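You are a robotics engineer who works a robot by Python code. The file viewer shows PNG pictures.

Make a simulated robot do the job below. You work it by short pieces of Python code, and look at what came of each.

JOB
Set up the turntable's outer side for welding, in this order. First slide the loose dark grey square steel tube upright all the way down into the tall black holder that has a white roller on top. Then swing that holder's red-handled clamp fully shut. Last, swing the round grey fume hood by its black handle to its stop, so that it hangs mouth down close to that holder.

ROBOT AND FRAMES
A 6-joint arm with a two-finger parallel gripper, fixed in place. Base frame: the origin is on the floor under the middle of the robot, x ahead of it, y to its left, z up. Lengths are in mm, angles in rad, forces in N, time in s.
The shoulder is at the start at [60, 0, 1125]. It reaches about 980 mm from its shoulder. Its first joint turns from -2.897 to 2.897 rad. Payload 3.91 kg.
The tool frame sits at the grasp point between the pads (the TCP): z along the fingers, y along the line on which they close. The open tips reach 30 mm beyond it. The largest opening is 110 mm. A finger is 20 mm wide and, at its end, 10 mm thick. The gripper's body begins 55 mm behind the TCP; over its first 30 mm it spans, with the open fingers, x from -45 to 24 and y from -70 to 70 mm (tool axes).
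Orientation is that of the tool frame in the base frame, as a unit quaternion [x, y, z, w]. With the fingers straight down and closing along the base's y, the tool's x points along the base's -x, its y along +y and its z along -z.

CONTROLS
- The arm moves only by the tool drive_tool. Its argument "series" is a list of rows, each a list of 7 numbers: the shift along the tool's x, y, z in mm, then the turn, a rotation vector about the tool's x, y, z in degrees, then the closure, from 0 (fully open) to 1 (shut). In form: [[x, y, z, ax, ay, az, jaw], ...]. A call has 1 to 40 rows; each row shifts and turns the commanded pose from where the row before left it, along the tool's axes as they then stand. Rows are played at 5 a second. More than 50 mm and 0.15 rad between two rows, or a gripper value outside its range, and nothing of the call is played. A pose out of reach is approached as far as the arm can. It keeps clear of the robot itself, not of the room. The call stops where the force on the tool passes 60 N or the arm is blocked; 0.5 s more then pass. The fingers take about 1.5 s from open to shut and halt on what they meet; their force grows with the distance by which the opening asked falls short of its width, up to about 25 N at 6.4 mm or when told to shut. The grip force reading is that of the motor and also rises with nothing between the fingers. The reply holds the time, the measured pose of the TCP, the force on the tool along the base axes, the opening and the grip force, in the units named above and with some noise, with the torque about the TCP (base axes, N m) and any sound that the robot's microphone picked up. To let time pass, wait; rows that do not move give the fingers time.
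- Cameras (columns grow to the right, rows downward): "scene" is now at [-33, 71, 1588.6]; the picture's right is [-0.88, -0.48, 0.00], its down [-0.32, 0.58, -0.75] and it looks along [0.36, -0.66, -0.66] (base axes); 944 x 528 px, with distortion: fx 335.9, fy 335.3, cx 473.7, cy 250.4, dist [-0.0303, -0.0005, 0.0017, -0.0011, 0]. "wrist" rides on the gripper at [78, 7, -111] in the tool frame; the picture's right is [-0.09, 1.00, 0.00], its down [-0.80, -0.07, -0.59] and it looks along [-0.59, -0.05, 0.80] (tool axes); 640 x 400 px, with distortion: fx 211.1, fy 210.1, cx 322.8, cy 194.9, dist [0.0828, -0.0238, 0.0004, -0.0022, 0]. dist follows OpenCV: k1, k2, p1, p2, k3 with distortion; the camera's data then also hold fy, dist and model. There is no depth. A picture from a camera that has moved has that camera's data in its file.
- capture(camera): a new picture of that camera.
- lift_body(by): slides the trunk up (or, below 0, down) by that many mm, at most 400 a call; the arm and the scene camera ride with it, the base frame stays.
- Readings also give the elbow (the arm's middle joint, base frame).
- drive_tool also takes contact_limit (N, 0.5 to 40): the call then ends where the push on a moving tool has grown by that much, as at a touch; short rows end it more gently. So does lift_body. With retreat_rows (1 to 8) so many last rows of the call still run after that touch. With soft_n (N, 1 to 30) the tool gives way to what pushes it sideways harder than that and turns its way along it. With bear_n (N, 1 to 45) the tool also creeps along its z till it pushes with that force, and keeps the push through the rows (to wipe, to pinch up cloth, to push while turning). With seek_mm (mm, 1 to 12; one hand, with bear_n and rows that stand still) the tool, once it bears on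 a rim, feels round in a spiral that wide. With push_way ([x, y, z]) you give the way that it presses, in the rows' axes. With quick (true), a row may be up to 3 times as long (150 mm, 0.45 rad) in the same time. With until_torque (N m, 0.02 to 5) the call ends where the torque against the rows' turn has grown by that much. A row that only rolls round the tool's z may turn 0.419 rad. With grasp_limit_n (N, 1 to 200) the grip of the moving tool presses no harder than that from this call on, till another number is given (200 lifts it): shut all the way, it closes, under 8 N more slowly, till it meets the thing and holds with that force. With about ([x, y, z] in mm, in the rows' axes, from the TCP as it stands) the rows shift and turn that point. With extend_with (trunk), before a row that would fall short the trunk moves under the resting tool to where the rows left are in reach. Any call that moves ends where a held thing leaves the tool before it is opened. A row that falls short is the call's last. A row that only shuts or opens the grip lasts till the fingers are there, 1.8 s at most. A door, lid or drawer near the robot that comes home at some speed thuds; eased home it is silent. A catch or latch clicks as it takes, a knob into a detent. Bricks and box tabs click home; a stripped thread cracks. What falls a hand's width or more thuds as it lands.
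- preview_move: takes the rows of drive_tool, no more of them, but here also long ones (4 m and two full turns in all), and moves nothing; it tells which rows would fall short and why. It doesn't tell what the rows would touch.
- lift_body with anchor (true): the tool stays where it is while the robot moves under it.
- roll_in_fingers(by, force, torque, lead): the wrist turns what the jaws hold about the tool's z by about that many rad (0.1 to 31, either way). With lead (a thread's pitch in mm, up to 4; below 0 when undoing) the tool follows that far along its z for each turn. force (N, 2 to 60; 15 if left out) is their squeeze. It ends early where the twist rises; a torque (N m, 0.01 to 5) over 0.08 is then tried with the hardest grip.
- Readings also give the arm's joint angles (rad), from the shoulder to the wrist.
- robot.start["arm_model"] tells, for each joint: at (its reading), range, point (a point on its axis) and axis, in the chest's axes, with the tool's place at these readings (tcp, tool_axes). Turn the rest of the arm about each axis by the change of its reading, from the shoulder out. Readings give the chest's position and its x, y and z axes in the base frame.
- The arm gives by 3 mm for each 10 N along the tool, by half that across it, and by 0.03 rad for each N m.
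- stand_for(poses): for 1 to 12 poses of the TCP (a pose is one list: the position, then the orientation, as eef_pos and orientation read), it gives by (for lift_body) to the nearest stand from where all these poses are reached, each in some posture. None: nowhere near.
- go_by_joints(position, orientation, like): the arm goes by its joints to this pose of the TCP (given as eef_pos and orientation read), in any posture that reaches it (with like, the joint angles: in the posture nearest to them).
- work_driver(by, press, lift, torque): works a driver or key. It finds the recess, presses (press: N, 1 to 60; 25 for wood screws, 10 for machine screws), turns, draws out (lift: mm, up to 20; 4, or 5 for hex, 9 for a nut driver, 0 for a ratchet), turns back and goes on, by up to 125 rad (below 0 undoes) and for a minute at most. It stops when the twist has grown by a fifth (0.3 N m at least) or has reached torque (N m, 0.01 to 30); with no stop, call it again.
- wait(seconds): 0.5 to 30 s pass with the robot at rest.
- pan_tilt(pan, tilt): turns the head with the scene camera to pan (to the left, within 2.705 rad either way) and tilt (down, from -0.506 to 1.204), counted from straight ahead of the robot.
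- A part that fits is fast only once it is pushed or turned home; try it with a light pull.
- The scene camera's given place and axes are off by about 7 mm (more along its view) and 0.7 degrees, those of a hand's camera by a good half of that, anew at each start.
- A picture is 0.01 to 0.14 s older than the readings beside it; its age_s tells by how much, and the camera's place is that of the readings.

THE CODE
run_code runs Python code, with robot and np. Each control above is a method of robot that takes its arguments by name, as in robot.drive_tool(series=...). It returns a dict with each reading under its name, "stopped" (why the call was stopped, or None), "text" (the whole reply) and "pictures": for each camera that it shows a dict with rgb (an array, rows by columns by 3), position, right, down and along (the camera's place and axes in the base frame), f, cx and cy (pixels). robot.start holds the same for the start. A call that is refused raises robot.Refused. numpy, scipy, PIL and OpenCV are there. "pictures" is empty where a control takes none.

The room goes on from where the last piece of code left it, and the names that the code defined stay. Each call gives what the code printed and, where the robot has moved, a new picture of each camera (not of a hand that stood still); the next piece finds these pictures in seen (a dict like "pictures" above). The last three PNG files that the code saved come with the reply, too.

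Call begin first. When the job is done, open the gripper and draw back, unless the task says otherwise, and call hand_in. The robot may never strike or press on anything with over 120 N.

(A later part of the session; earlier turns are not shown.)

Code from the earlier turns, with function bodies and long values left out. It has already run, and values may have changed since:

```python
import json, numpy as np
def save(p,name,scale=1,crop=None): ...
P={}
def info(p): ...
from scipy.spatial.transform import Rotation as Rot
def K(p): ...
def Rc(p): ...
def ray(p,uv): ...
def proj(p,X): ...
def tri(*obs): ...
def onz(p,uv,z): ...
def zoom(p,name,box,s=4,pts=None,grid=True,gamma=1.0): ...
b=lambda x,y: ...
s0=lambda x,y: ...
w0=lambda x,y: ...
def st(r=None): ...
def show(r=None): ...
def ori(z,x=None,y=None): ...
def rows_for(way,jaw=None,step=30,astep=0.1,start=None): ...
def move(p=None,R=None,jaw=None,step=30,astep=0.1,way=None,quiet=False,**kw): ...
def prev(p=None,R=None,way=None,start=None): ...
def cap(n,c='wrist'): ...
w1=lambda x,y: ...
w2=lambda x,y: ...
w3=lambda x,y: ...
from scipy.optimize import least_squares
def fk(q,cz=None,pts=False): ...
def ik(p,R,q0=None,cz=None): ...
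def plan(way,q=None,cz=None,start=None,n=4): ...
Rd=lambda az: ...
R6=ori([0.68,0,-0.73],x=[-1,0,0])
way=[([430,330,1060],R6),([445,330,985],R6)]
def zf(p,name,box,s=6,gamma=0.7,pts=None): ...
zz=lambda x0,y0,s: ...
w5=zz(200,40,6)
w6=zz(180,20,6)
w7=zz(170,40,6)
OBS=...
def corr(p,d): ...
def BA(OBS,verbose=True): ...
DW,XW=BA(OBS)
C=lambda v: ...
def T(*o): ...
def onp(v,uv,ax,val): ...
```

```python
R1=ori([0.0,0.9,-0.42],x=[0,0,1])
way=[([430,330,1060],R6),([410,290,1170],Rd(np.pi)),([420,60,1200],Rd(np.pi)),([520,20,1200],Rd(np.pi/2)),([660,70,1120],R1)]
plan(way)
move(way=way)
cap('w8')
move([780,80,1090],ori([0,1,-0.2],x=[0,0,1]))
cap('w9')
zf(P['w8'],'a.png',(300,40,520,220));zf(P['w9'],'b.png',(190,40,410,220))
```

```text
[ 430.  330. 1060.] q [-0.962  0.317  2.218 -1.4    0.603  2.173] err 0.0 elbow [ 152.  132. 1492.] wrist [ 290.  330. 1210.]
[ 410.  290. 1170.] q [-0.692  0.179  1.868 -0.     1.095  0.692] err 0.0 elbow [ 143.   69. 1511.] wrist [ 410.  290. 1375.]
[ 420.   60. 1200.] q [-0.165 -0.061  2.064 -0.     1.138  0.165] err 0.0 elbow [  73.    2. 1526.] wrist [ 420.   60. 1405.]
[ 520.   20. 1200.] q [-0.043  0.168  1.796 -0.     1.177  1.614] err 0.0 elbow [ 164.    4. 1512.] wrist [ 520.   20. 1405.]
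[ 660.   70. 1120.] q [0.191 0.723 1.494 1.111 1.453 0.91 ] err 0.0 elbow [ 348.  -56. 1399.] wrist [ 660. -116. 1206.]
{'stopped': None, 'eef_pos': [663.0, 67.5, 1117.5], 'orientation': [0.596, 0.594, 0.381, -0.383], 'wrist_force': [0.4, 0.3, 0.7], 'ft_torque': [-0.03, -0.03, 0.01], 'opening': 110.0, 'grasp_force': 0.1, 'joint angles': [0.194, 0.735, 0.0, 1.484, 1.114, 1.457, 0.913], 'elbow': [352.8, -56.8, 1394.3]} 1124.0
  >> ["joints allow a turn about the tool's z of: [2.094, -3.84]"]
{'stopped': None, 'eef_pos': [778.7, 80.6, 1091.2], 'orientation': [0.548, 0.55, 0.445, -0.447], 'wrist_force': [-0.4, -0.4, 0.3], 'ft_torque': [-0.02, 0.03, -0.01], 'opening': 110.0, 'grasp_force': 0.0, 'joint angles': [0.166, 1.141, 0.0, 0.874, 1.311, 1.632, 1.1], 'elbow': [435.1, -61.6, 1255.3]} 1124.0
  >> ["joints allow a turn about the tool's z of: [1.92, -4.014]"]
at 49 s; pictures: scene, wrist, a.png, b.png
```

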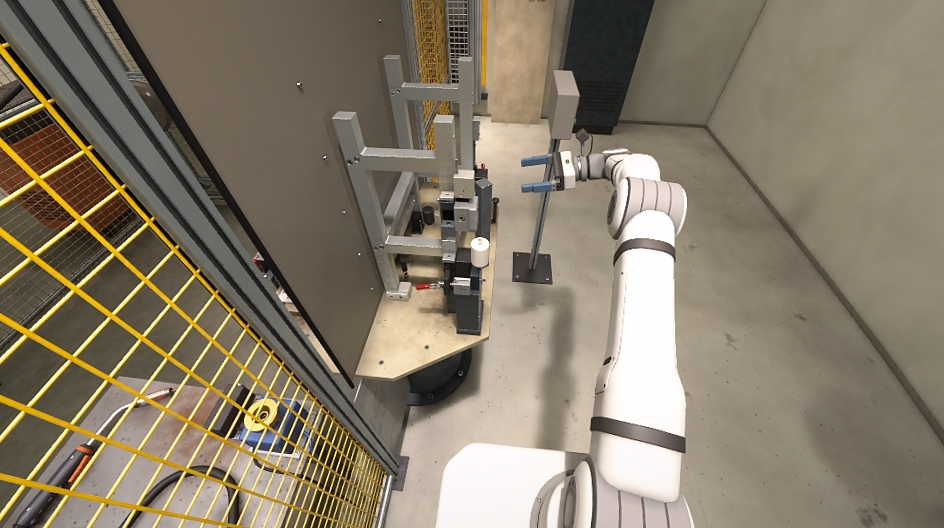

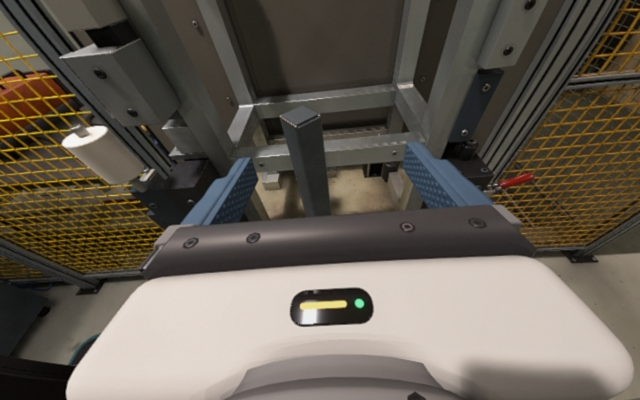

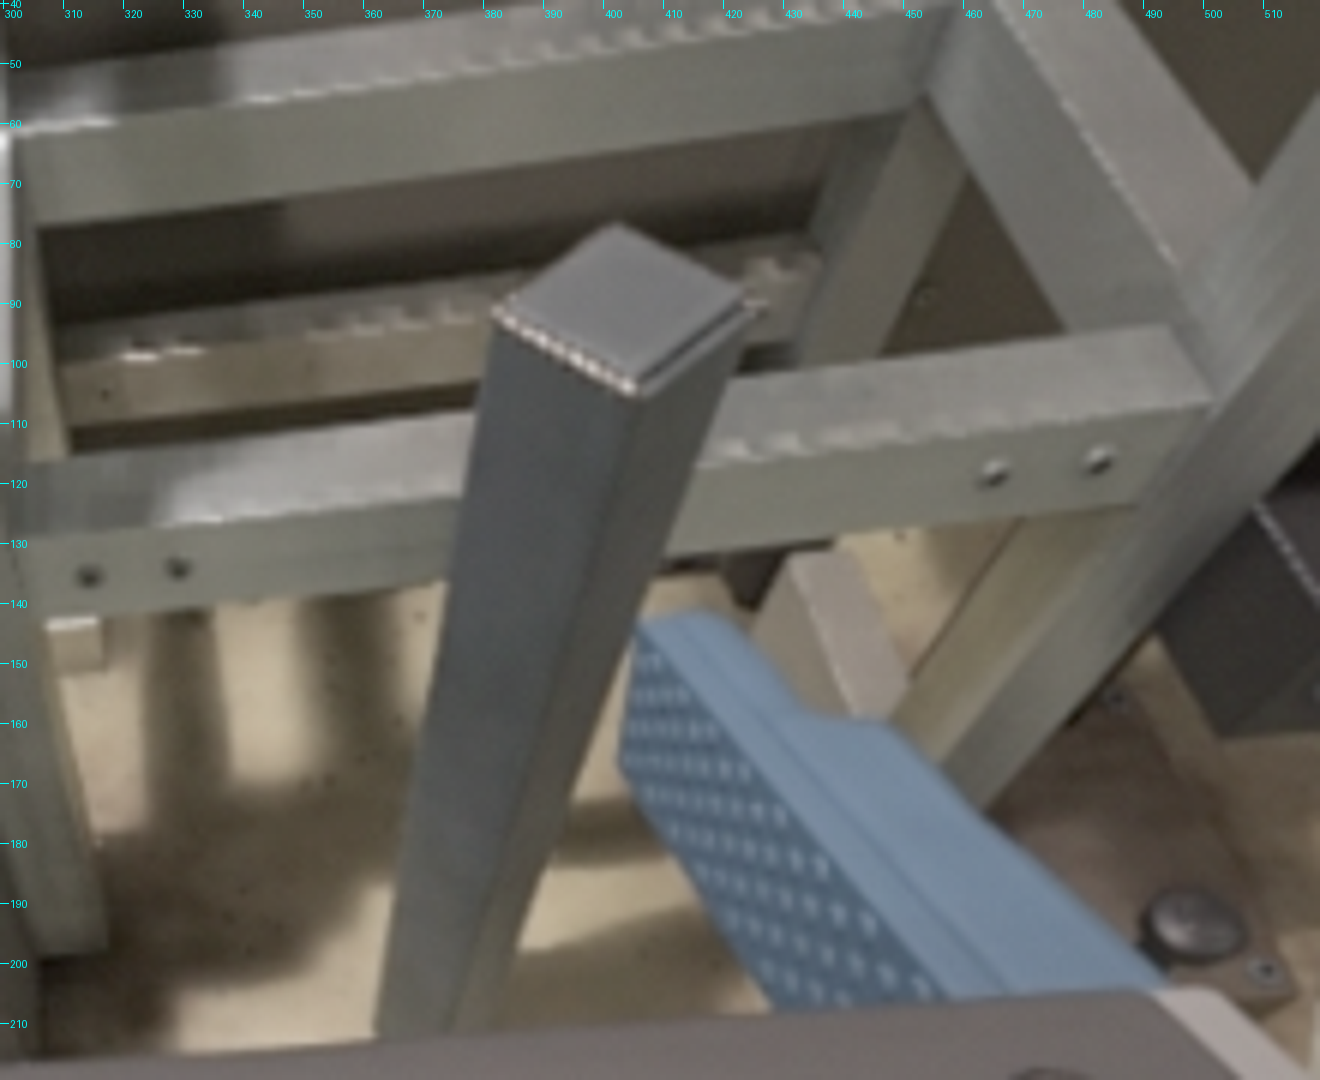

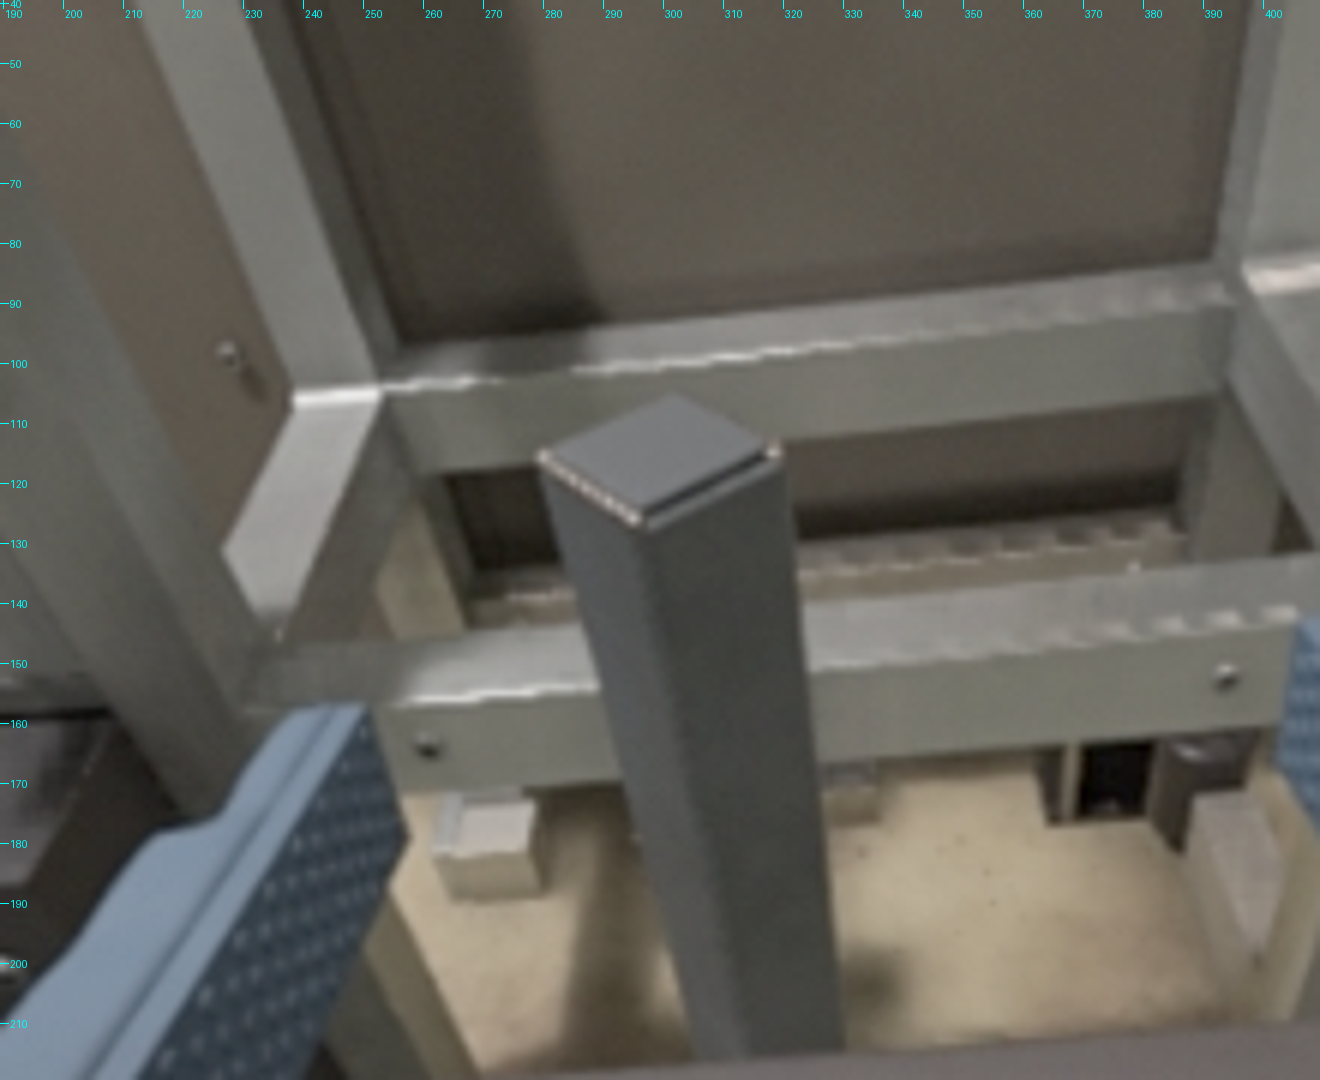

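```python
w8=zz(300,40,6);w9=zz(190,40,6)
OBS.update({
't_L':[('w8',w8(492,313)),('w9',w9(537,457)),('w1',w1(978,334))],
't_N':[('w8',w8(640,397)),('w9',w9(645,529)),('w1',w1(1047,369))],
't_R':[('w8',w8(753,304)),('w9',w9(783,453)),('w1',w1(1093,329))],
't_F':[('w8',w8(618,221)),('w9',w9(677,392)),('w1',w1(1026,296))],
'fscrew':[('w8',w8(178,568)),('w9',w9(428,746)),('w1',w1(787,425))],
'fscrew2':[('w8',w8(993,473)),('w9',w9(1226,677)),('w1',w1(1148,387))],
})
DW,XW=BA(OBS,False);
for n in ['t_L','t_N','t_R','t_F','pl_l','pl_r','blk_l','blk_r','side_i','rollpin']: print(n,XW[n].round(1),[(v,(proj(C(v),XW[n])[0]-uv).round(1).tolist()) for v,uv in OBS[n]])
Q=np.array([XW[n] for n in ['t_L','t_N','t_R','t_F']]);print(Q.mean(0))
for i in range(4):
    e=Q[(i+1)%4]-Q[i];print(np.linalg.norm(e).round(1),np.degrees(np.arctan2(e[1],e[0])).round(1))
zf(P['w8'],'a.png',(100,0,340,220),5);zf(P['w9'],'b.png',(30,0,270,220),5)
```

```text
d [-4.3312e+00  4.6894e+00  2.2742e+00  5.7000e-03 -4.0000e-04  1.0800e-02] sd [0.4213 0.7829 0.7116 0.0019 0.0012 0.0014]
t_L [ 726.6  210.8 1072.6] [('w8', [-0.0, -0.1]), ('w9', [-0.0, 0.2]), ('w1', [0.1, -0.0])]
t_N [ 748.   185.3 1071.3] [('w8', [0.1, 0.0]), ('w9', [0.0, -0.2]), ('w1', [-0.2, 0.2])]
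t_R [ 772.3  204.1 1072.6] [('w8', [1.0, -0.3]), ('w9', [-0.1, -0.0]), ('w1', [-0.8, 0.7])]
t_F [ 752.5  229.3 1074.3] [('w8', [-0.2, 0.1]), ('w9', [0.2, -0.4]), ('w1', [0.0, 0.3])]
pl_l [500.  216.7 983.6] [('w5', [-0.2, -0.3]), ('w6', [0.7, 0.2]), ('w3', [-0.0, 0.2]), ('w2', [0.3, 0.0])]
pl_r [500.8 253.4 982.5] [('w5', [-0.6, -0.4]), ('w6', [-0.1, 0.1]), ('w3', [-0.7, -0.4]), ('w2', [0.0, -0.6])]
blk_l [539.6 218.4 992.3] [('w5', [-0.2, -0.1]), ('w6', [0.2, 0.0])]
blk_r [541.7 255.3 991.2] [('w5', [-0.7, -0.0]), ('w6', [0.2, 0.4]), ('w3', [-0.1, -0.2]), ('w2', [-0.7, 0.5]), ('w1', [0.4, 0.6])]
side_i [501.6 216.4 990.1] [('w5', [-0.3, -0.0]), ('w6', [0.0, -0.1]), ('w2', [-0.3, -0.6])]
rollpin [ 522.6  196.7 1085.4] [('w1', [-0.4, 0.2]), ('w2', [0.5, 0.0]), ('w0', [0.7, 0.0]), ('w3', [-0.2, -0.4])]
[ 749.84341651  207.402491   1072.67033947]
33.3 -49.9
30.7 37.8
32.1 128.1
31.9 -144.5
at 49 s; pictures: a.png, b.png
```

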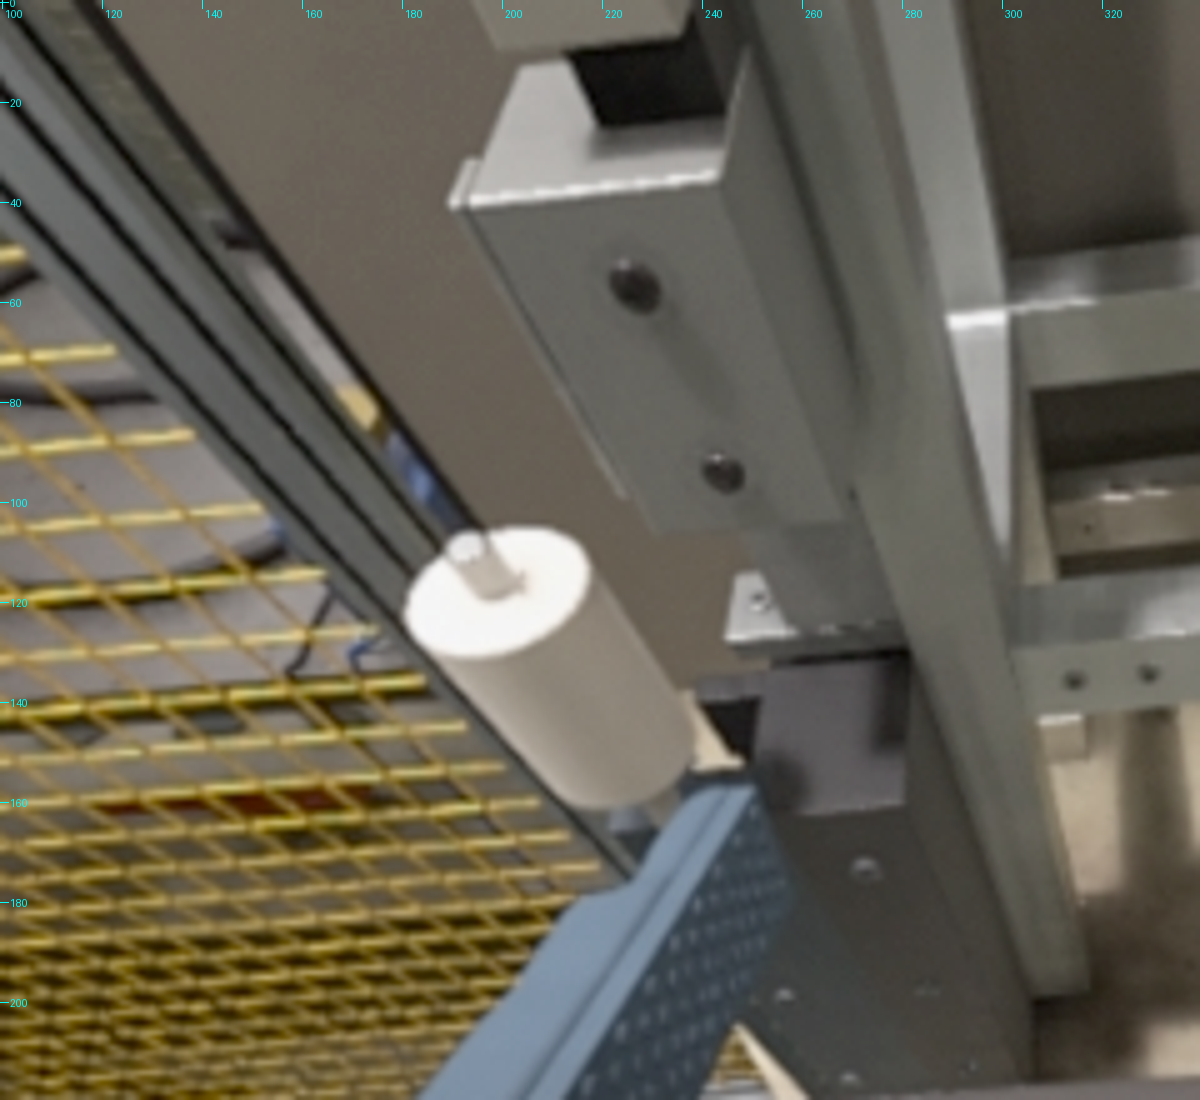

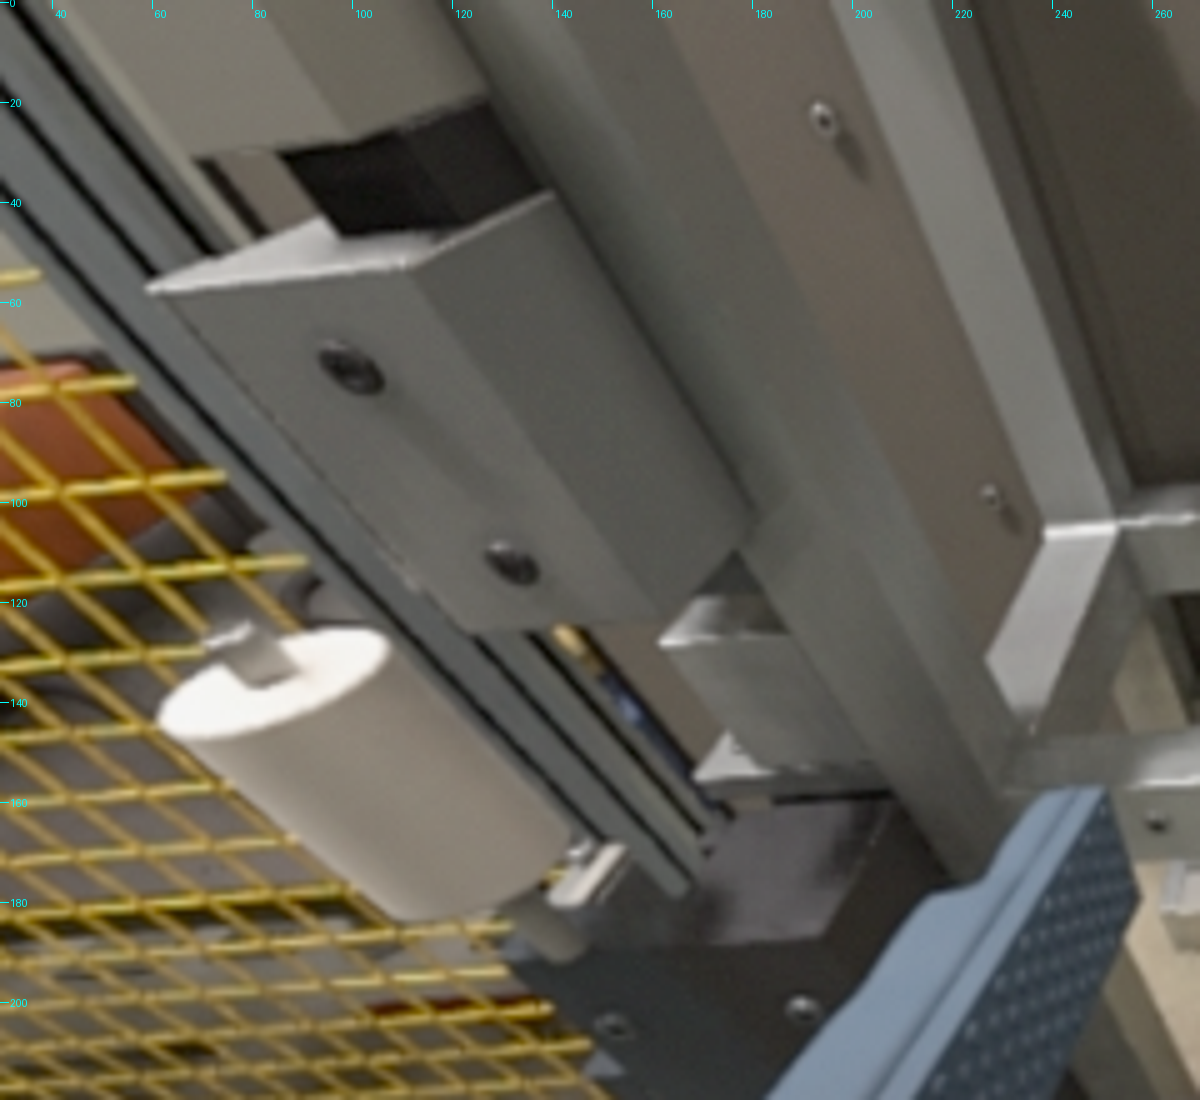

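```python
w8b=zz(100,0,5);w9b=zz(30,0,5)
print('roller top',T(('w8',w8b(497,592)),('w9',w9b(274,682)),('w2',w2(744,373))))
print('pin top',T(('w8',w8b(467,548)),('w9',w9b(229,636)),('w2',w2(747,349))))
print('plate corner',T(('w8',w8b(449,205)),('w9',w9b(146,288))))
print('block corner',T(('w8',w8b(721,178)),('w9',w9b(412,263))))
print('block low',T(('w8',w8b(655,532)),('w9',w9b(463,630))))
for uv in [(672,375),(818,372),(744,300),(744,446)]: print(onp('w2',w2(*uv),2,1076))
def Rh(az,dn=0,up=False):
    a=np.radians(az);d=np.radians(dn)
    return ori([np.cos(a)*np.cos(d),np.sin(a)*np.cos(d),-np.sin(d)],x=[0,0,1 if up else -1])
for cz in [1124,900,750,600]:
  for dn in [0,15]:
    print('cz',cz,'dn',dn)
    q=ik([680,150,1062],Rh(38,dn),[0,0.5,0,1.5,0,0.5,0],cz)[0]
    plan([([745,203,1062],Rh(38,dn)),([620,60,1120],Rh(38,dn)),([480,60,1320],Rh(0,dn)),([515,237,1320],Rh(0,dn)),([515,237,1085],Rh(0,dn))],q=q,cz=cz,start=(np.array([680,150,1062.]),Rh(38,dn)))
```

```text
roller top (array([ 522. ,  196.9, 1074.1]), [[-0.2, -0.4], [0.5, 0.2], [0.2, 0.3]])
pin top (array([ 522.6,  197.1, 1084.9]), [[-0.1, -0.1], [0.2, -0.0], [0.1, 0.2]])
plate corner (array([ 554.1,  208.5, 1141.3]), [[-0.0, -0.9], [-0.0, 0.7]])
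block corner (array([ 600.2,  209.7, 1140.7]), [[0.0, -0.8], [0.0, 0.7]])
block low (array([ 557.2,  208. , 1076.9]), [[0.0, -0.1], [-0.0, 0.1]])
[ 514.5  215.1 1076. ]
[ 527.7  178.5 1076. ]
[ 539.3  204.3 1076. ]
[ 503.1  189.6 1076. ]
cz 1124 dn 0
[ 745.  203. 1062.] q [-0.146  0.822  1.82  -0.575 -1.142  0.264] err 0.0 elbow [ 375.   46. 1369.] wrist [ 583.   77. 1062.]
[ 620.   60. 1120.] q [ 0.165  0.527  2.241 -0.863 -1.322  0.281] err 0.0 elbow [ 291.  -38. 1451.] wrist [ 458.  -66. 1120.]
[ 480.   60. 1320.] q [-0.272 -0.329  2.553  0.431 -0.7   -0.338] err 0.0 elbow [ -30.  -25. 1515.] wrist [ 275.   60. 1320.]
[ 515.  237. 1320.] q [-0.759 -0.01   2.265  0.983 -0.973 -0.701] err 0.0 elbow [  85.   23. 1525.] wrist [ 310.  237. 1320.]
[ 515.  237. 1085.] q [-0.759  0.559  2.411  0.766 -1.447 -0.118] err 0.0 elbow [ 237.  168. 1443.] wrist [ 310.  237. 1085.]
cz 1124 dn 15
[ 745.  203. 1062.] q [-0.152  0.726  1.811 -0.713 -0.807  0.395] err 0.0 elbow [ 350.   44. 1398.] wrist [ 589.   81. 1115.]
[ 620.   60. 1120.] q [ 0.152  0.408  2.218 -1.003 -0.986  0.445] err 0.0 elbow [ 251.  -29. 1476.] wrist [ 464.  -62. 1173.]
[ 480.   60. 1320.] q [-0.264 -0.388  2.434  0.909 -0.325 -0.813] err 0.0 elbow [ -52.  -30. 1509.] wrist [ 282.   60. 1373.]
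[ 515.  237. 1320.] q [-0.745 -0.068  2.164  1.372 -0.732 -1.072] err 0.0 elbow [  68.    7. 1526.] wrist [ 317.  237. 1373.]
[ 515.  237. 1085.] q [-0.745  0.41   2.402  0.839 -1.076 -0.252] err 0.0 elbow [ 203.  132. 1476.] wrist [ 317.  237. 1138.]
cz 900 dn 0
[ 745.  203. 1062.] q [-0.146  0.443  1.745 -0.777 -0.783  0.609] err 0.0 elbow [ 263.   30. 1245.] wrist [ 584.   77. 1062.]
[ 620.   60. 1120.] q [ 0.164  0.095  2.066 -1.098 -0.974  0.832] err 0.0 elbow [ 134.  -12. 1295.] wrist [ 459.  -66. 1120.]
[ 480.   60. 1320.] q [-0.273 -0.466  2.016 -1.496  0.273  1.493] err 0.0 elbow [ -81.  -39. 1274.] wrist [ 275.   60. 1320.]
[ 515.  237. 1320.] q [-0.759 -0.161  1.783 -1.624  0.76   1.645] err 0.0 elbow [  41.  -19. 1301.] wrist [ 310.  237. 1320.]
[ 515.  237. 1085.] q [-0.759  0.008  2.281 -2.177  0.992  2.474] err 0.0 elbow [  90.   28. 1300.] wrist [ 310.  237. 1085.]
cz 900 dn 15
[ 745.  203. 1062.] q [-0.152  0.399  1.657  1.905  0.524 -2.096] err 0.0 elbow [ 248.   29. 1254.] wrist [ 589.   81. 1115.]
[ 620.   60. 1120.] q [ 0.152  0.051  1.963  1.642  0.782 -1.94 ] err 0.0 elbow [ 117.   -9. 1298.] wrist [ 464.  -62. 1173.]
[ 480.   60. 1320.] q [-0.264 -0.424  1.844 -0.567  0.488  0.583] err 0.0 elbow [ -66.  -34. 1280.] wrist [ 282.   60. 1373.]
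[ 515.  237. 1320.] q [-0.745 -0.133  1.612 -1.113  0.818  1.181] err 0.0 elbow [  49.  -11. 1302.] wrist [ 317.  237. 1373.]
[ 515.  237. 1085.] q [-0.745 -0.055  2.183 -1.804  0.739  2.116] err 0.0 elbow [  72.   11. 1302.] wrist [ 317.  237. 1138.]
cz 750 dn 0
[ 745.  203. 1062.] q [-0.146  0.319  1.505  1.986  0.571 -2.053] err 0.0 elbow [ 220.   23. 1118.] wrist [ 583.   77. 1062.]
[ 620.   60. 1120.] q [ 0.165 -0.011  1.766  1.737  0.843 -1.818] err 0.0 elbow [  93.   -6. 1151.] wrist [ 459.  -66. 1120.]
[ 480.   60. 1320.] q [-0.272 -0.35   1.514 -0.614  0.485  0.558] err 0.0 elbow [ -38.  -27. 1139.] wrist [ 275.   60. 1320.]
[ 515.  237. 1320.] q [-0.759 -0.062  1.265 -1.208  0.827  1.061] err 0.0 elbow [  69.    9. 1152.] wrist [ 310.  237. 1320.]
[ 515.  237. 1085.] q [-0.759 -0.148  1.999 -1.855  0.799  1.968] err 0.0 elbow [  44.  -15. 1151.] wrist [ 310.  237. 1085.]
cz 750 dn 15
[ 745.  203. 1062.] q [-0.152  0.324  1.354  1.232  0.525 -1.328] err 0.0 elbow [ 221.   25. 1117.] wrist [ 589.   81. 1115.]
[ 620.   60. 1120.] q [ 1.520e-01 -1.000e-03  1.612e+00  1.252e+00  8.340e-01 -1.383e+00] err 0.0 elbow [  97.   -6. 1150.] wrist [ 464.  -62. 1173.]
[ 480.   60. 1320.] q [-0.264 -0.257  1.275 -0.341  0.853  0.299] err 0.0 elbow [  -3.  -17. 1147.] wrist [ 282.   60. 1373.]
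[ 515.  237. 1320.] q [-0.745  0.039  0.985 -0.837  1.079  0.717] err 0.0 elbow [  99.   36. 1148.] wrist [ 317.  237. 1373.]
[ 515.  237. 1085.] q [-0.745 -0.149  1.857 -1.332  0.74   1.488] err 0.0 elbow [  44.  -15. 1151.] wrist [ 317.  237. 1138.]
cz 600 dn 0
[ 745.  203. 1062.] q [-0.146  0.343  1.063  1.291  0.541 -1.247] err 0.0 elbow [228.  25. 964.] wrist [ 583.   77. 1062.]
[ 620.   60. 1120.] q [ 0.165  0.037  1.303  1.364  0.852 -1.262] err 0.0 elbow [112.  -9. 998.] wrist [ 459.  -66. 1120.]
[ 480.   60. 1320.] q [-0.272 -0.013  0.653 -0.335  0.958  0.198] err 0.0 elbow [  91.    9. 1001.] wrist [ 275.   60. 1320.]
[ 515.  237. 1320.] q [-0.75   0.356  0.196 -0.835  1.117  0.4  ] err 17.5 elbow [188. 119. 962.] wrist [ 306.  229. 1297.]
[ 515.  237. 1085.] q [-0.759 -0.139  1.585 -1.441  0.767  1.391] err 0.0 elbow [  47.  -12. 1002.] wrist [ 310.  237. 1085.]
cz 600 dn 15
[ 745.  203. 1062.] q [-0.152  0.437  0.765  0.714  0.805 -0.685] err 0.0 elbow [261.  31. 947.] wrist [ 589.   81. 1115.]
[ 620.   60. 1120.] q [ 0.152  0.114  1.054  0.955  1.038 -0.89 ] err 0.0 elbow [142. -13. 993.] wrist [ 464.  -62. 1173.]
[ 480.   60. 1320.] q [-0.263  0.196  0.196 -0.258  1.372  0.101] err 22.8 elbow [171.  30. 985.] wrist [ 274.   58. 1342.]
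[ 515.  237. 1320.] q [-0.734  0.336  0.196 -0.725  1.245  0.353] err 52.4 elbow [184. 112. 965.] wrist [ 300.  216. 1303.]
[ 515.  237. 1085.] q [-0.745 -0.086  1.383 -0.979  0.91   0.974] err 15.0 elbow [  62.    2. 1002.] wrist [ 317.  237. 1138.]
at 49 s; pictures: none, as the robot has not moved
```

```python
way=[([700,-20,1150],None),([560,-60,1180],Rd(np.pi/2)),([560,-60,1180],Rd(np.pi+np.radians(30)))]
plan(way);move(way=way)
r=robot.lift_body(by=-350,anchor=True);st(r);show()
u38=np.array([np.cos(np.radians(38)),np.sin(np.radians(38)),0]);TC=np.array([749.8,207.4,1072.6])
way=[([590,20,1100],Rh(38,45)),(TC-130*u38+[0,0,-8],Rh(38))]
plan(way,n=10);prev(way=way)
```

```text
[ 700.  -20. 1150.] q [0.332 0.903 1.185 1.221 1.751 0.987] err 0.0 elbow [ 379. -110. 1342.] wrist [ 701. -221. 1192.]
[ 560.  -60. 1180.] q [ 0.119  0.286  1.693 -0.     1.162  1.452] err 0.0 elbow [ 208.  -18. 1497.] wrist [ 560.  -60. 1385.]
[ 560.  -60. 1180.] q [ 0.119  0.286  1.693 -0.     1.162 -0.643] err 0.0 elbow [ 208.  -18. 1497.] wrist [ 560.  -60. 1385.]
{'stopped': None, 'eef_pos': [558.6, -59.4, 1177.2], 'orientation': [-0.259, 0.966, 0.005, -0.001], 'wrist_force': [0.8, 0.8, 0.7], 'ft_torque': [0.01, -0.01, -0.01], 'opening': 110.0, 'grasp_force': 0.1, 'joint angles': [0.124, 0.286, 0.0, 1.702, 0.01, 1.157, -0.651], 'elbow': [206.3, -18.5, 1499.0]} 1123.9
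  >> ["joints allow a turn about the tool's z of: [3.665, -2.269]"]
{'stopped': None, 'eef_pos': [559.0, -59.4, 1177.2], 'orientation': [-0.258, 0.966, 0.006, -0.001], 'wrist_force': [0.1, -0.6, -0.2], 'ft_torque': [0.0, 0.03, -0.01], 'opening': 110.0, 'grasp_force': 0.0, 'joint angles': [0.124, 0.325, 0.0, 0.927, 0.01, 1.894, -0.641], 'elbow': [219.7, -23.3, 1229.5]} 863.2
  >> ['out of reach, approached as far as the arm can: row 1']
[ 590.   20. 1100.] q [ 0.165  0.031  1.688  0.692  0.956 -1.102] err 0.0 elbow [ 109.   -8. 1262.] wrist [ 476.  -69. 1245.]
[ 647.35860203  127.36400821 1064.6       ] q [-0.003  0.168  2.031  2.218  0.878 -2.44 ] err 0.0 elbow [ 164.    0. 1251.] wrist [4.860e+02 1.000e+00 1.065e+03]
every row is in reach
at 62 s; pictures: scene, wrist
```

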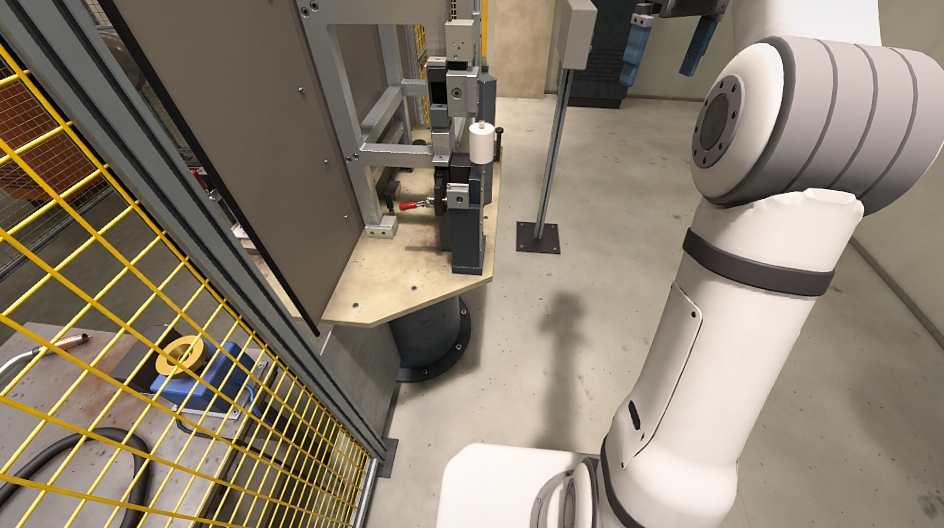

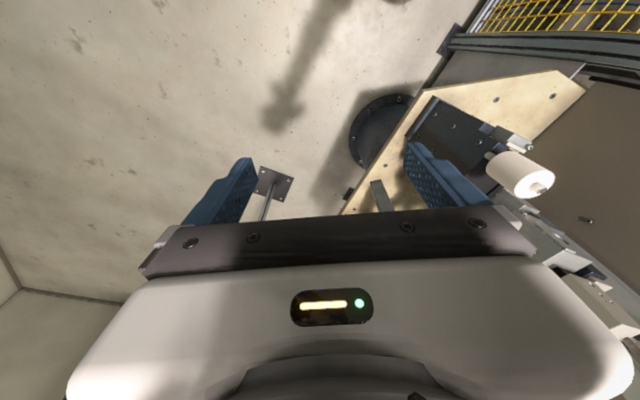

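```python
robot.pan_tilt(pan=-0.2,tilt=0.1)
move([560,-40,1130],Rh(0,60))
cap('g1','scene');cap('wg')
p,R=st()
def tool2(v,uv,ax,val):
    o,d=ray(C(v),uv);o=R.inv().apply(o-p);d=R.inv().apply(d);return (o+d*(val-o[ax])/d[ax]).round(1)
for uv in [(138,270),(537,252),(125,300),(68,385),(632,370),(565,280),(150,283),(525,257)]: print(uv,tool2('wg',uv,0,24),tool2('wg',uv,0,30))
for uv in [(251,157.5),(258,179),(405.5,143.5),(402.5,166)]: print(uv,tool2('wg',uv,2,30))
box=[[x,y,z] for x in(-45,24) for y in(-70,70) for z in(-55,-85)]+[[x,y,z] for x in(-30,30) for y in(-100,100) for z in(-85,-130)]
pts=R.apply(box)+p
c=proj(P['g1'],p+R.apply([0,0,-70]))[0].astype(int)
zoom(P['g1'],'a.png',(c[0]-110,c[1]-110,c[0]+110,c[1]+90),5,pts=pts)
```

```text
{'stopped': None, 'eef_pos': [560.4, -41.4, 1129.8], 'orientation': [0.001, 0.965, 0.0, 0.261], 'wrist_force': [-0.2, 0.1, -0.4], 'ft_torque': [-0.02, -0.01, 0.03], 'opening': 110.0, 'grasp_force': 0.0, 'joint angles': [0.103, -0.019, 0.0, 1.576, 0.059, 1.058, -0.117], 'elbow': [90.6, -0.9, 1265.3]} 863.3
  >> ["joints allow a turn about the tool's z of: [2.967, -2.793]"]
(138, 270) [ 24.  -53.9 -74.1] [ 30.  -47.  -78.8]
(537, 252) [ 24.   51.7 -76.5] [ 30.   45.7 -80.9]
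(125, 300) [ 24.  -50.9 -82.8] [ 30.  -44.3 -86.4]
(68, 385) [ 24.  -49.5 -98.9] [  30.   -43.1 -100.6]
(632, 370) [  24.    48.8 -100.5] [  30.    43.2 -101.9]
(565, 280) [ 24.   51.6 -84.1] [ 30.   45.6 -87.5]
(150, 283) [ 24.  -47.6 -78.6] [ 30.  -41.5 -82.7]
(525, 257) [ 24.   48.1 -77.8] [ 30.   42.5 -82. ]
(251, 157.5) [  8.  -55.2  30. ]
(258, 179) [-10.6 -55.4  30. ]
(405.5, 143.5) [ 8.1 55.7 30. ]
(402.5, 166) [-9.8 56.1 30. ]
at 65 s; pictures: scene, wrist, a.png
```

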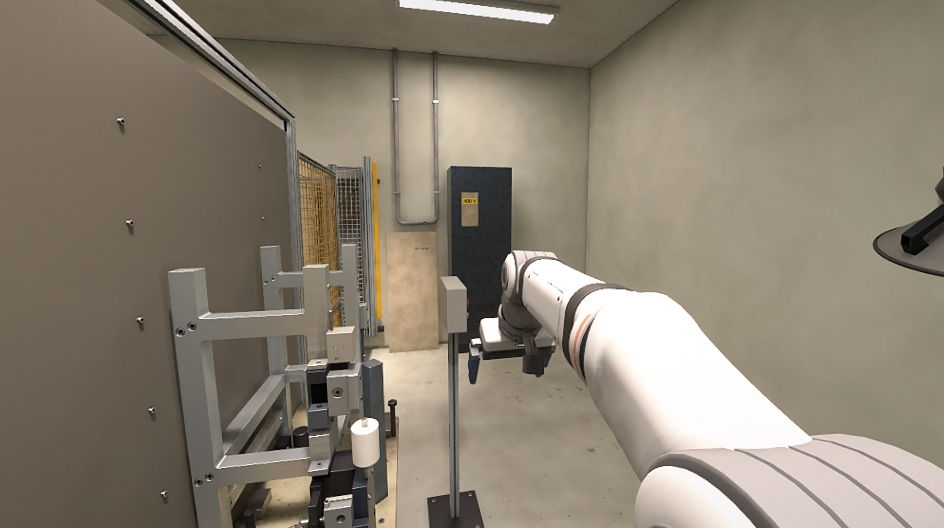

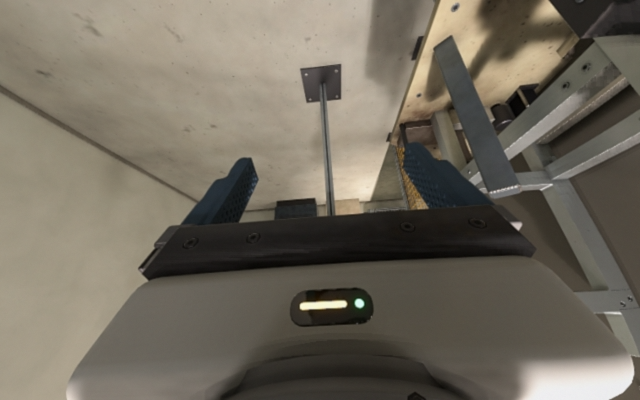

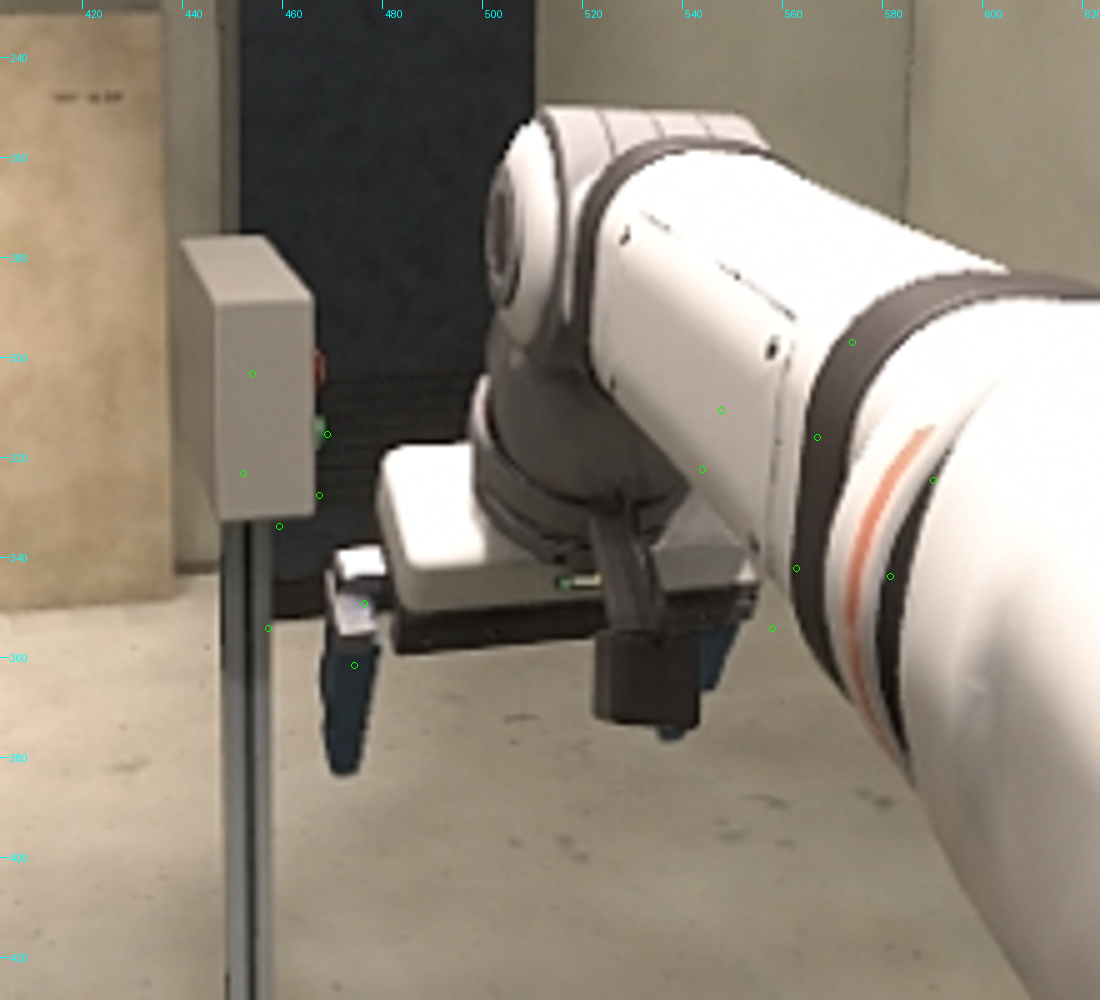

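```python
robot.pan_tilt(pan=0.05,tilt=0.25)
move([600,0,1100],Rh(38,45),jaw=0.3)
r=robot.lift_body(by=-100,anchor=True);st(r);show()
way=[([660,60,1064],Rh(38)),(TC-75*u38+[0,0,-8],Rh(38))]
plan(way,n=10);prev(way=way)
```

```text
{'stopped': None, 'eef_pos': [600.3, 0.1, 1099.6], 'orientation': [-0.303, 0.873, 0.124, 0.361], 'wrist_force': [1.2, -0.1, 1.2], 'ft_torque': [-0.03, 0.0, 0.04], 'opening': 77.1, 'grasp_force': 0.1, 'joint angles': [0.204, 0.065, 0.0, 1.649, 0.703, 0.984, -1.138], 'elbow': [121.2, -15.3, 1259.9]} 863.3
  >> ["joints allow a turn about the tool's z of: [4.014, -1.745]"]
{'stopped': None, 'eef_pos': [600.0, -0.0, 1099.1], 'orientation': [-0.302, 0.874, 0.123, 0.361], 'wrist_force': [-0.2, -0.4, 0.4], 'ft_torque': [-0.02, 0.0, 0.04], 'opening': 77.1, 'grasp_force': 0.0, 'joint angles': [0.204, 0.089, 0.0, 1.347, 0.613, 1.204, -0.946], 'elbow': [132.2, -15.2, 1159.2]} 763.1
[ 660.   60. 1064.] q [ 0.15   0.114  1.809  1.887  0.87  -2.04 ] err 0.0 elbow [ 142.  -12. 1156.] wrist [ 498.  -66. 1064.]
[ 690.69919348  161.22538935 1064.6       ] q [-0.075  0.179  1.725  2.027  0.667 -2.129] err 0.0 elbow [ 168.    8. 1150.] wrist [ 529.   35. 1065.]
every row is in reach
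at 71 s; pictures: scene, wrist
```

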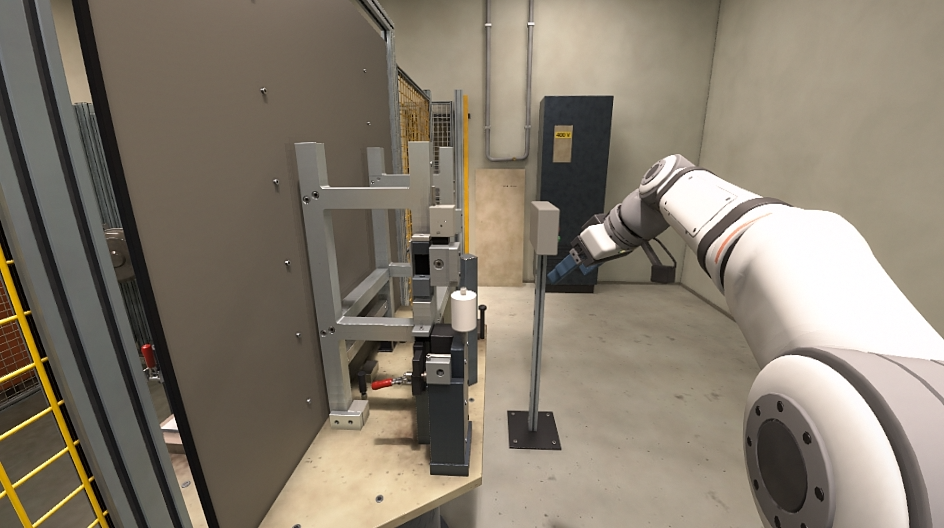

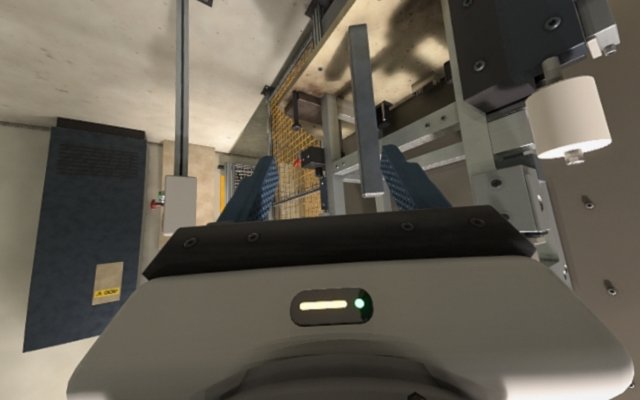

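```python
cap('s1','scene');cap('wa')
move(way=way[:1]);move(way=way[1:],step=20)
cap('wb');cap('s2','scene')
Qb=Q.copy();Qb[:,2]=751
zoom(P['wa'],'a.png',(280,10,460,210),5,pts=np.r_[Q,Qb],gamma=.7)
zoom(P['wb'],'b.png',(220,10,440,210),5,pts=Q,gamma=.7)
```

```text
{'stopped': None, 'eef_pos': [660.5, 61.0, 1066.3], 'orientation': [-0.231, 0.669, 0.23, 0.668], 'wrist_force': [-0.1, 0.2, 0.1], 'ft_torque': [-0.01, 0.0, 0.0], 'opening': 77.1, 'grasp_force': 0.0, 'joint angles': [0.148, 0.112, 0.0, 1.803, 1.876, 0.864, -2.028], 'elbow': [139.8, -13.7, 1156.9]} 763.2
  >> ["joints allow a turn about the tool's z of: [5.061, -0.873]"]
{'stopped': None, 'eef_pos': [691.5, 162.7, 1062.8], 'orientation': [-0.226, 0.666, 0.23, 0.673], 'wrist_force': [0.0, 0.2, -0.4], 'ft_torque': [-0.03, 0.02, -0.04], 'opening': 77.1, 'grasp_force': 0.1, 'joint angles': [-0.077, 0.182, 0.0, 1.728, 2.046, 0.67, -2.145], 'elbow': [169.4, 7.9, 1148.1]} 763.2
  >> ["joints allow a turn about the tool's z of: [5.061, -0.873]"]
at 75 s; pictures: scene, wrist, a.png, b.png
```

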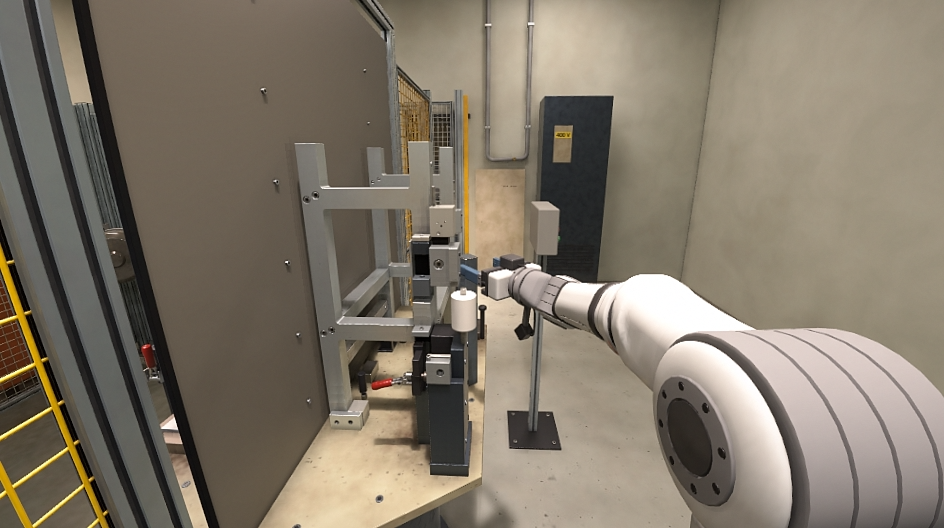

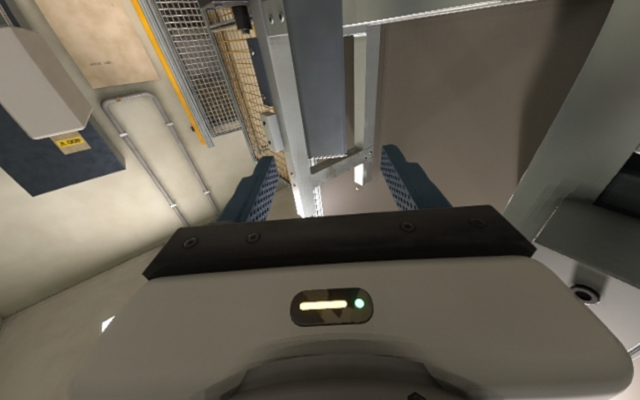

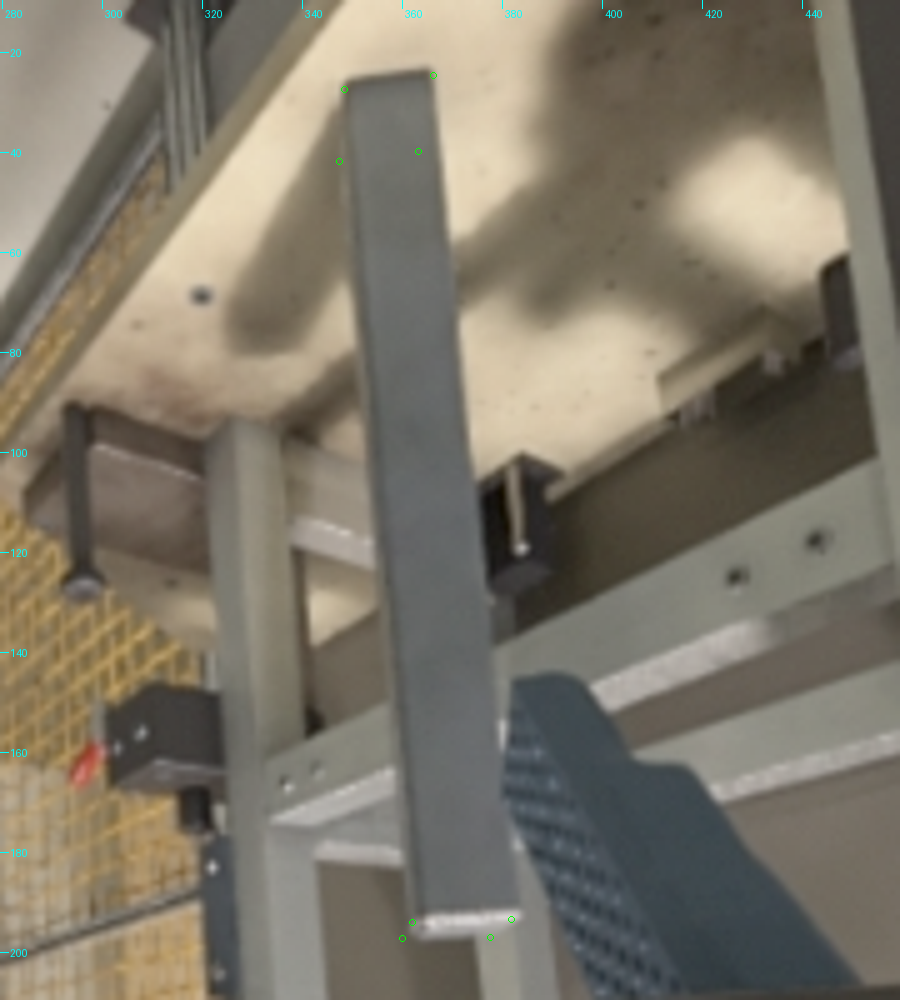

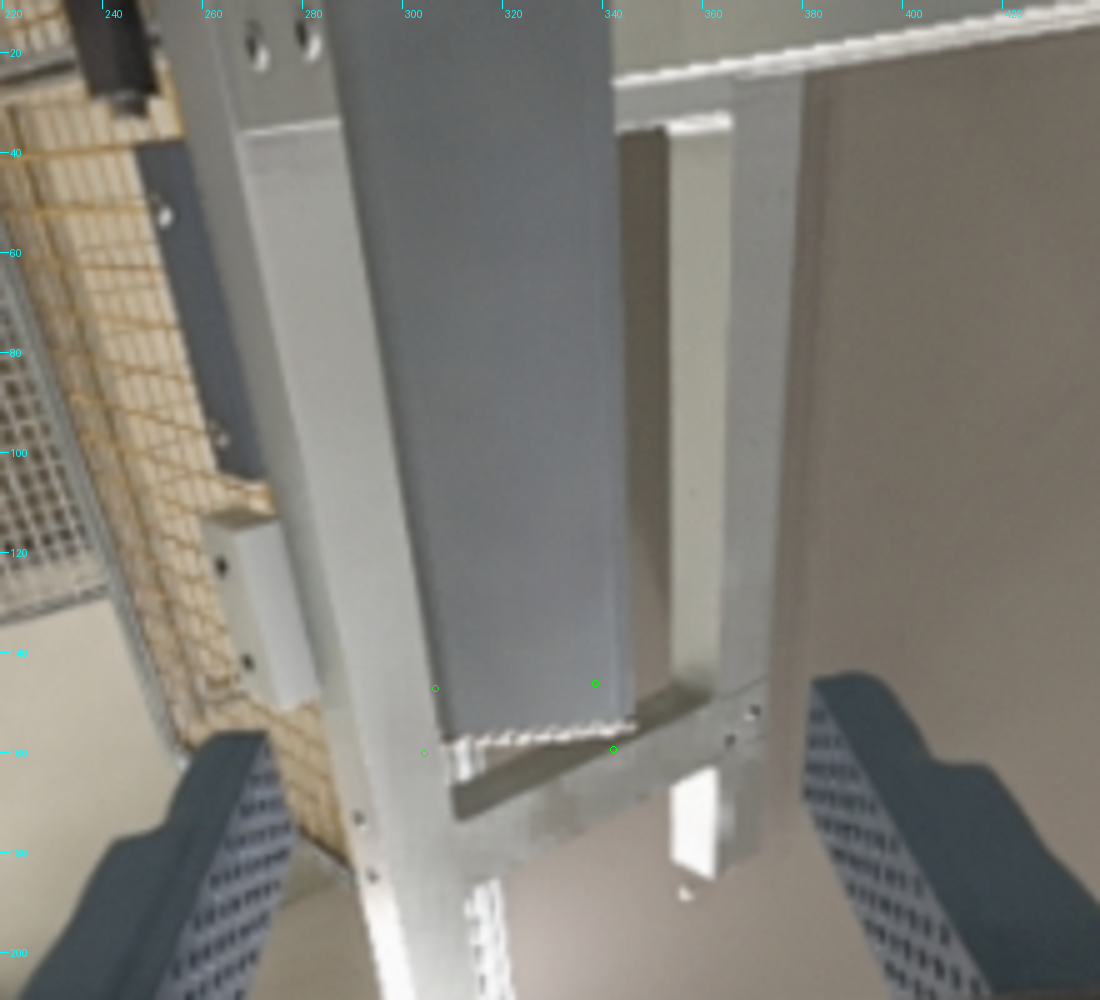

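```python
def err(p,R):
    pm,Rm=st();return (pm-p).round(1),np.degrees((Rm*R.inv()).as_rotvec()).round(2)
pg=TC-75*u38+[0,0,-8]
print(err(pg,Rh(38)));st(robot.wait(seconds=1));print(err(pg,Rh(38)))
for i in range(3):
    move(pg,Rh(38),quiet=True);print(err(pg,Rh(38)))
cap('wb')
zoom(P['wb'],'b.png',(270,100,390,200),8,pts=Q,gamma=.7)
```

```text
(array([ 0.8,  1.5, -1.8]), array([ 0.49, -0.43, -0.39]))
(array([ 0. ,  1.2, -2.4]), array([ 0.31, -0.15,  0.05]))
(array([ 0.2, -0.8, -0.5]), array([-0.23,  0.18, -0.03]))
(array([1.9, 0.5, 1.5]), array([ 0.26, -0.25, -0.05]))
(array([-2. ,  0.3, -0.2]), array([-0.26,  0.25, -0.21]))
at 77 s; pictures: scene, wrist, b.png
```

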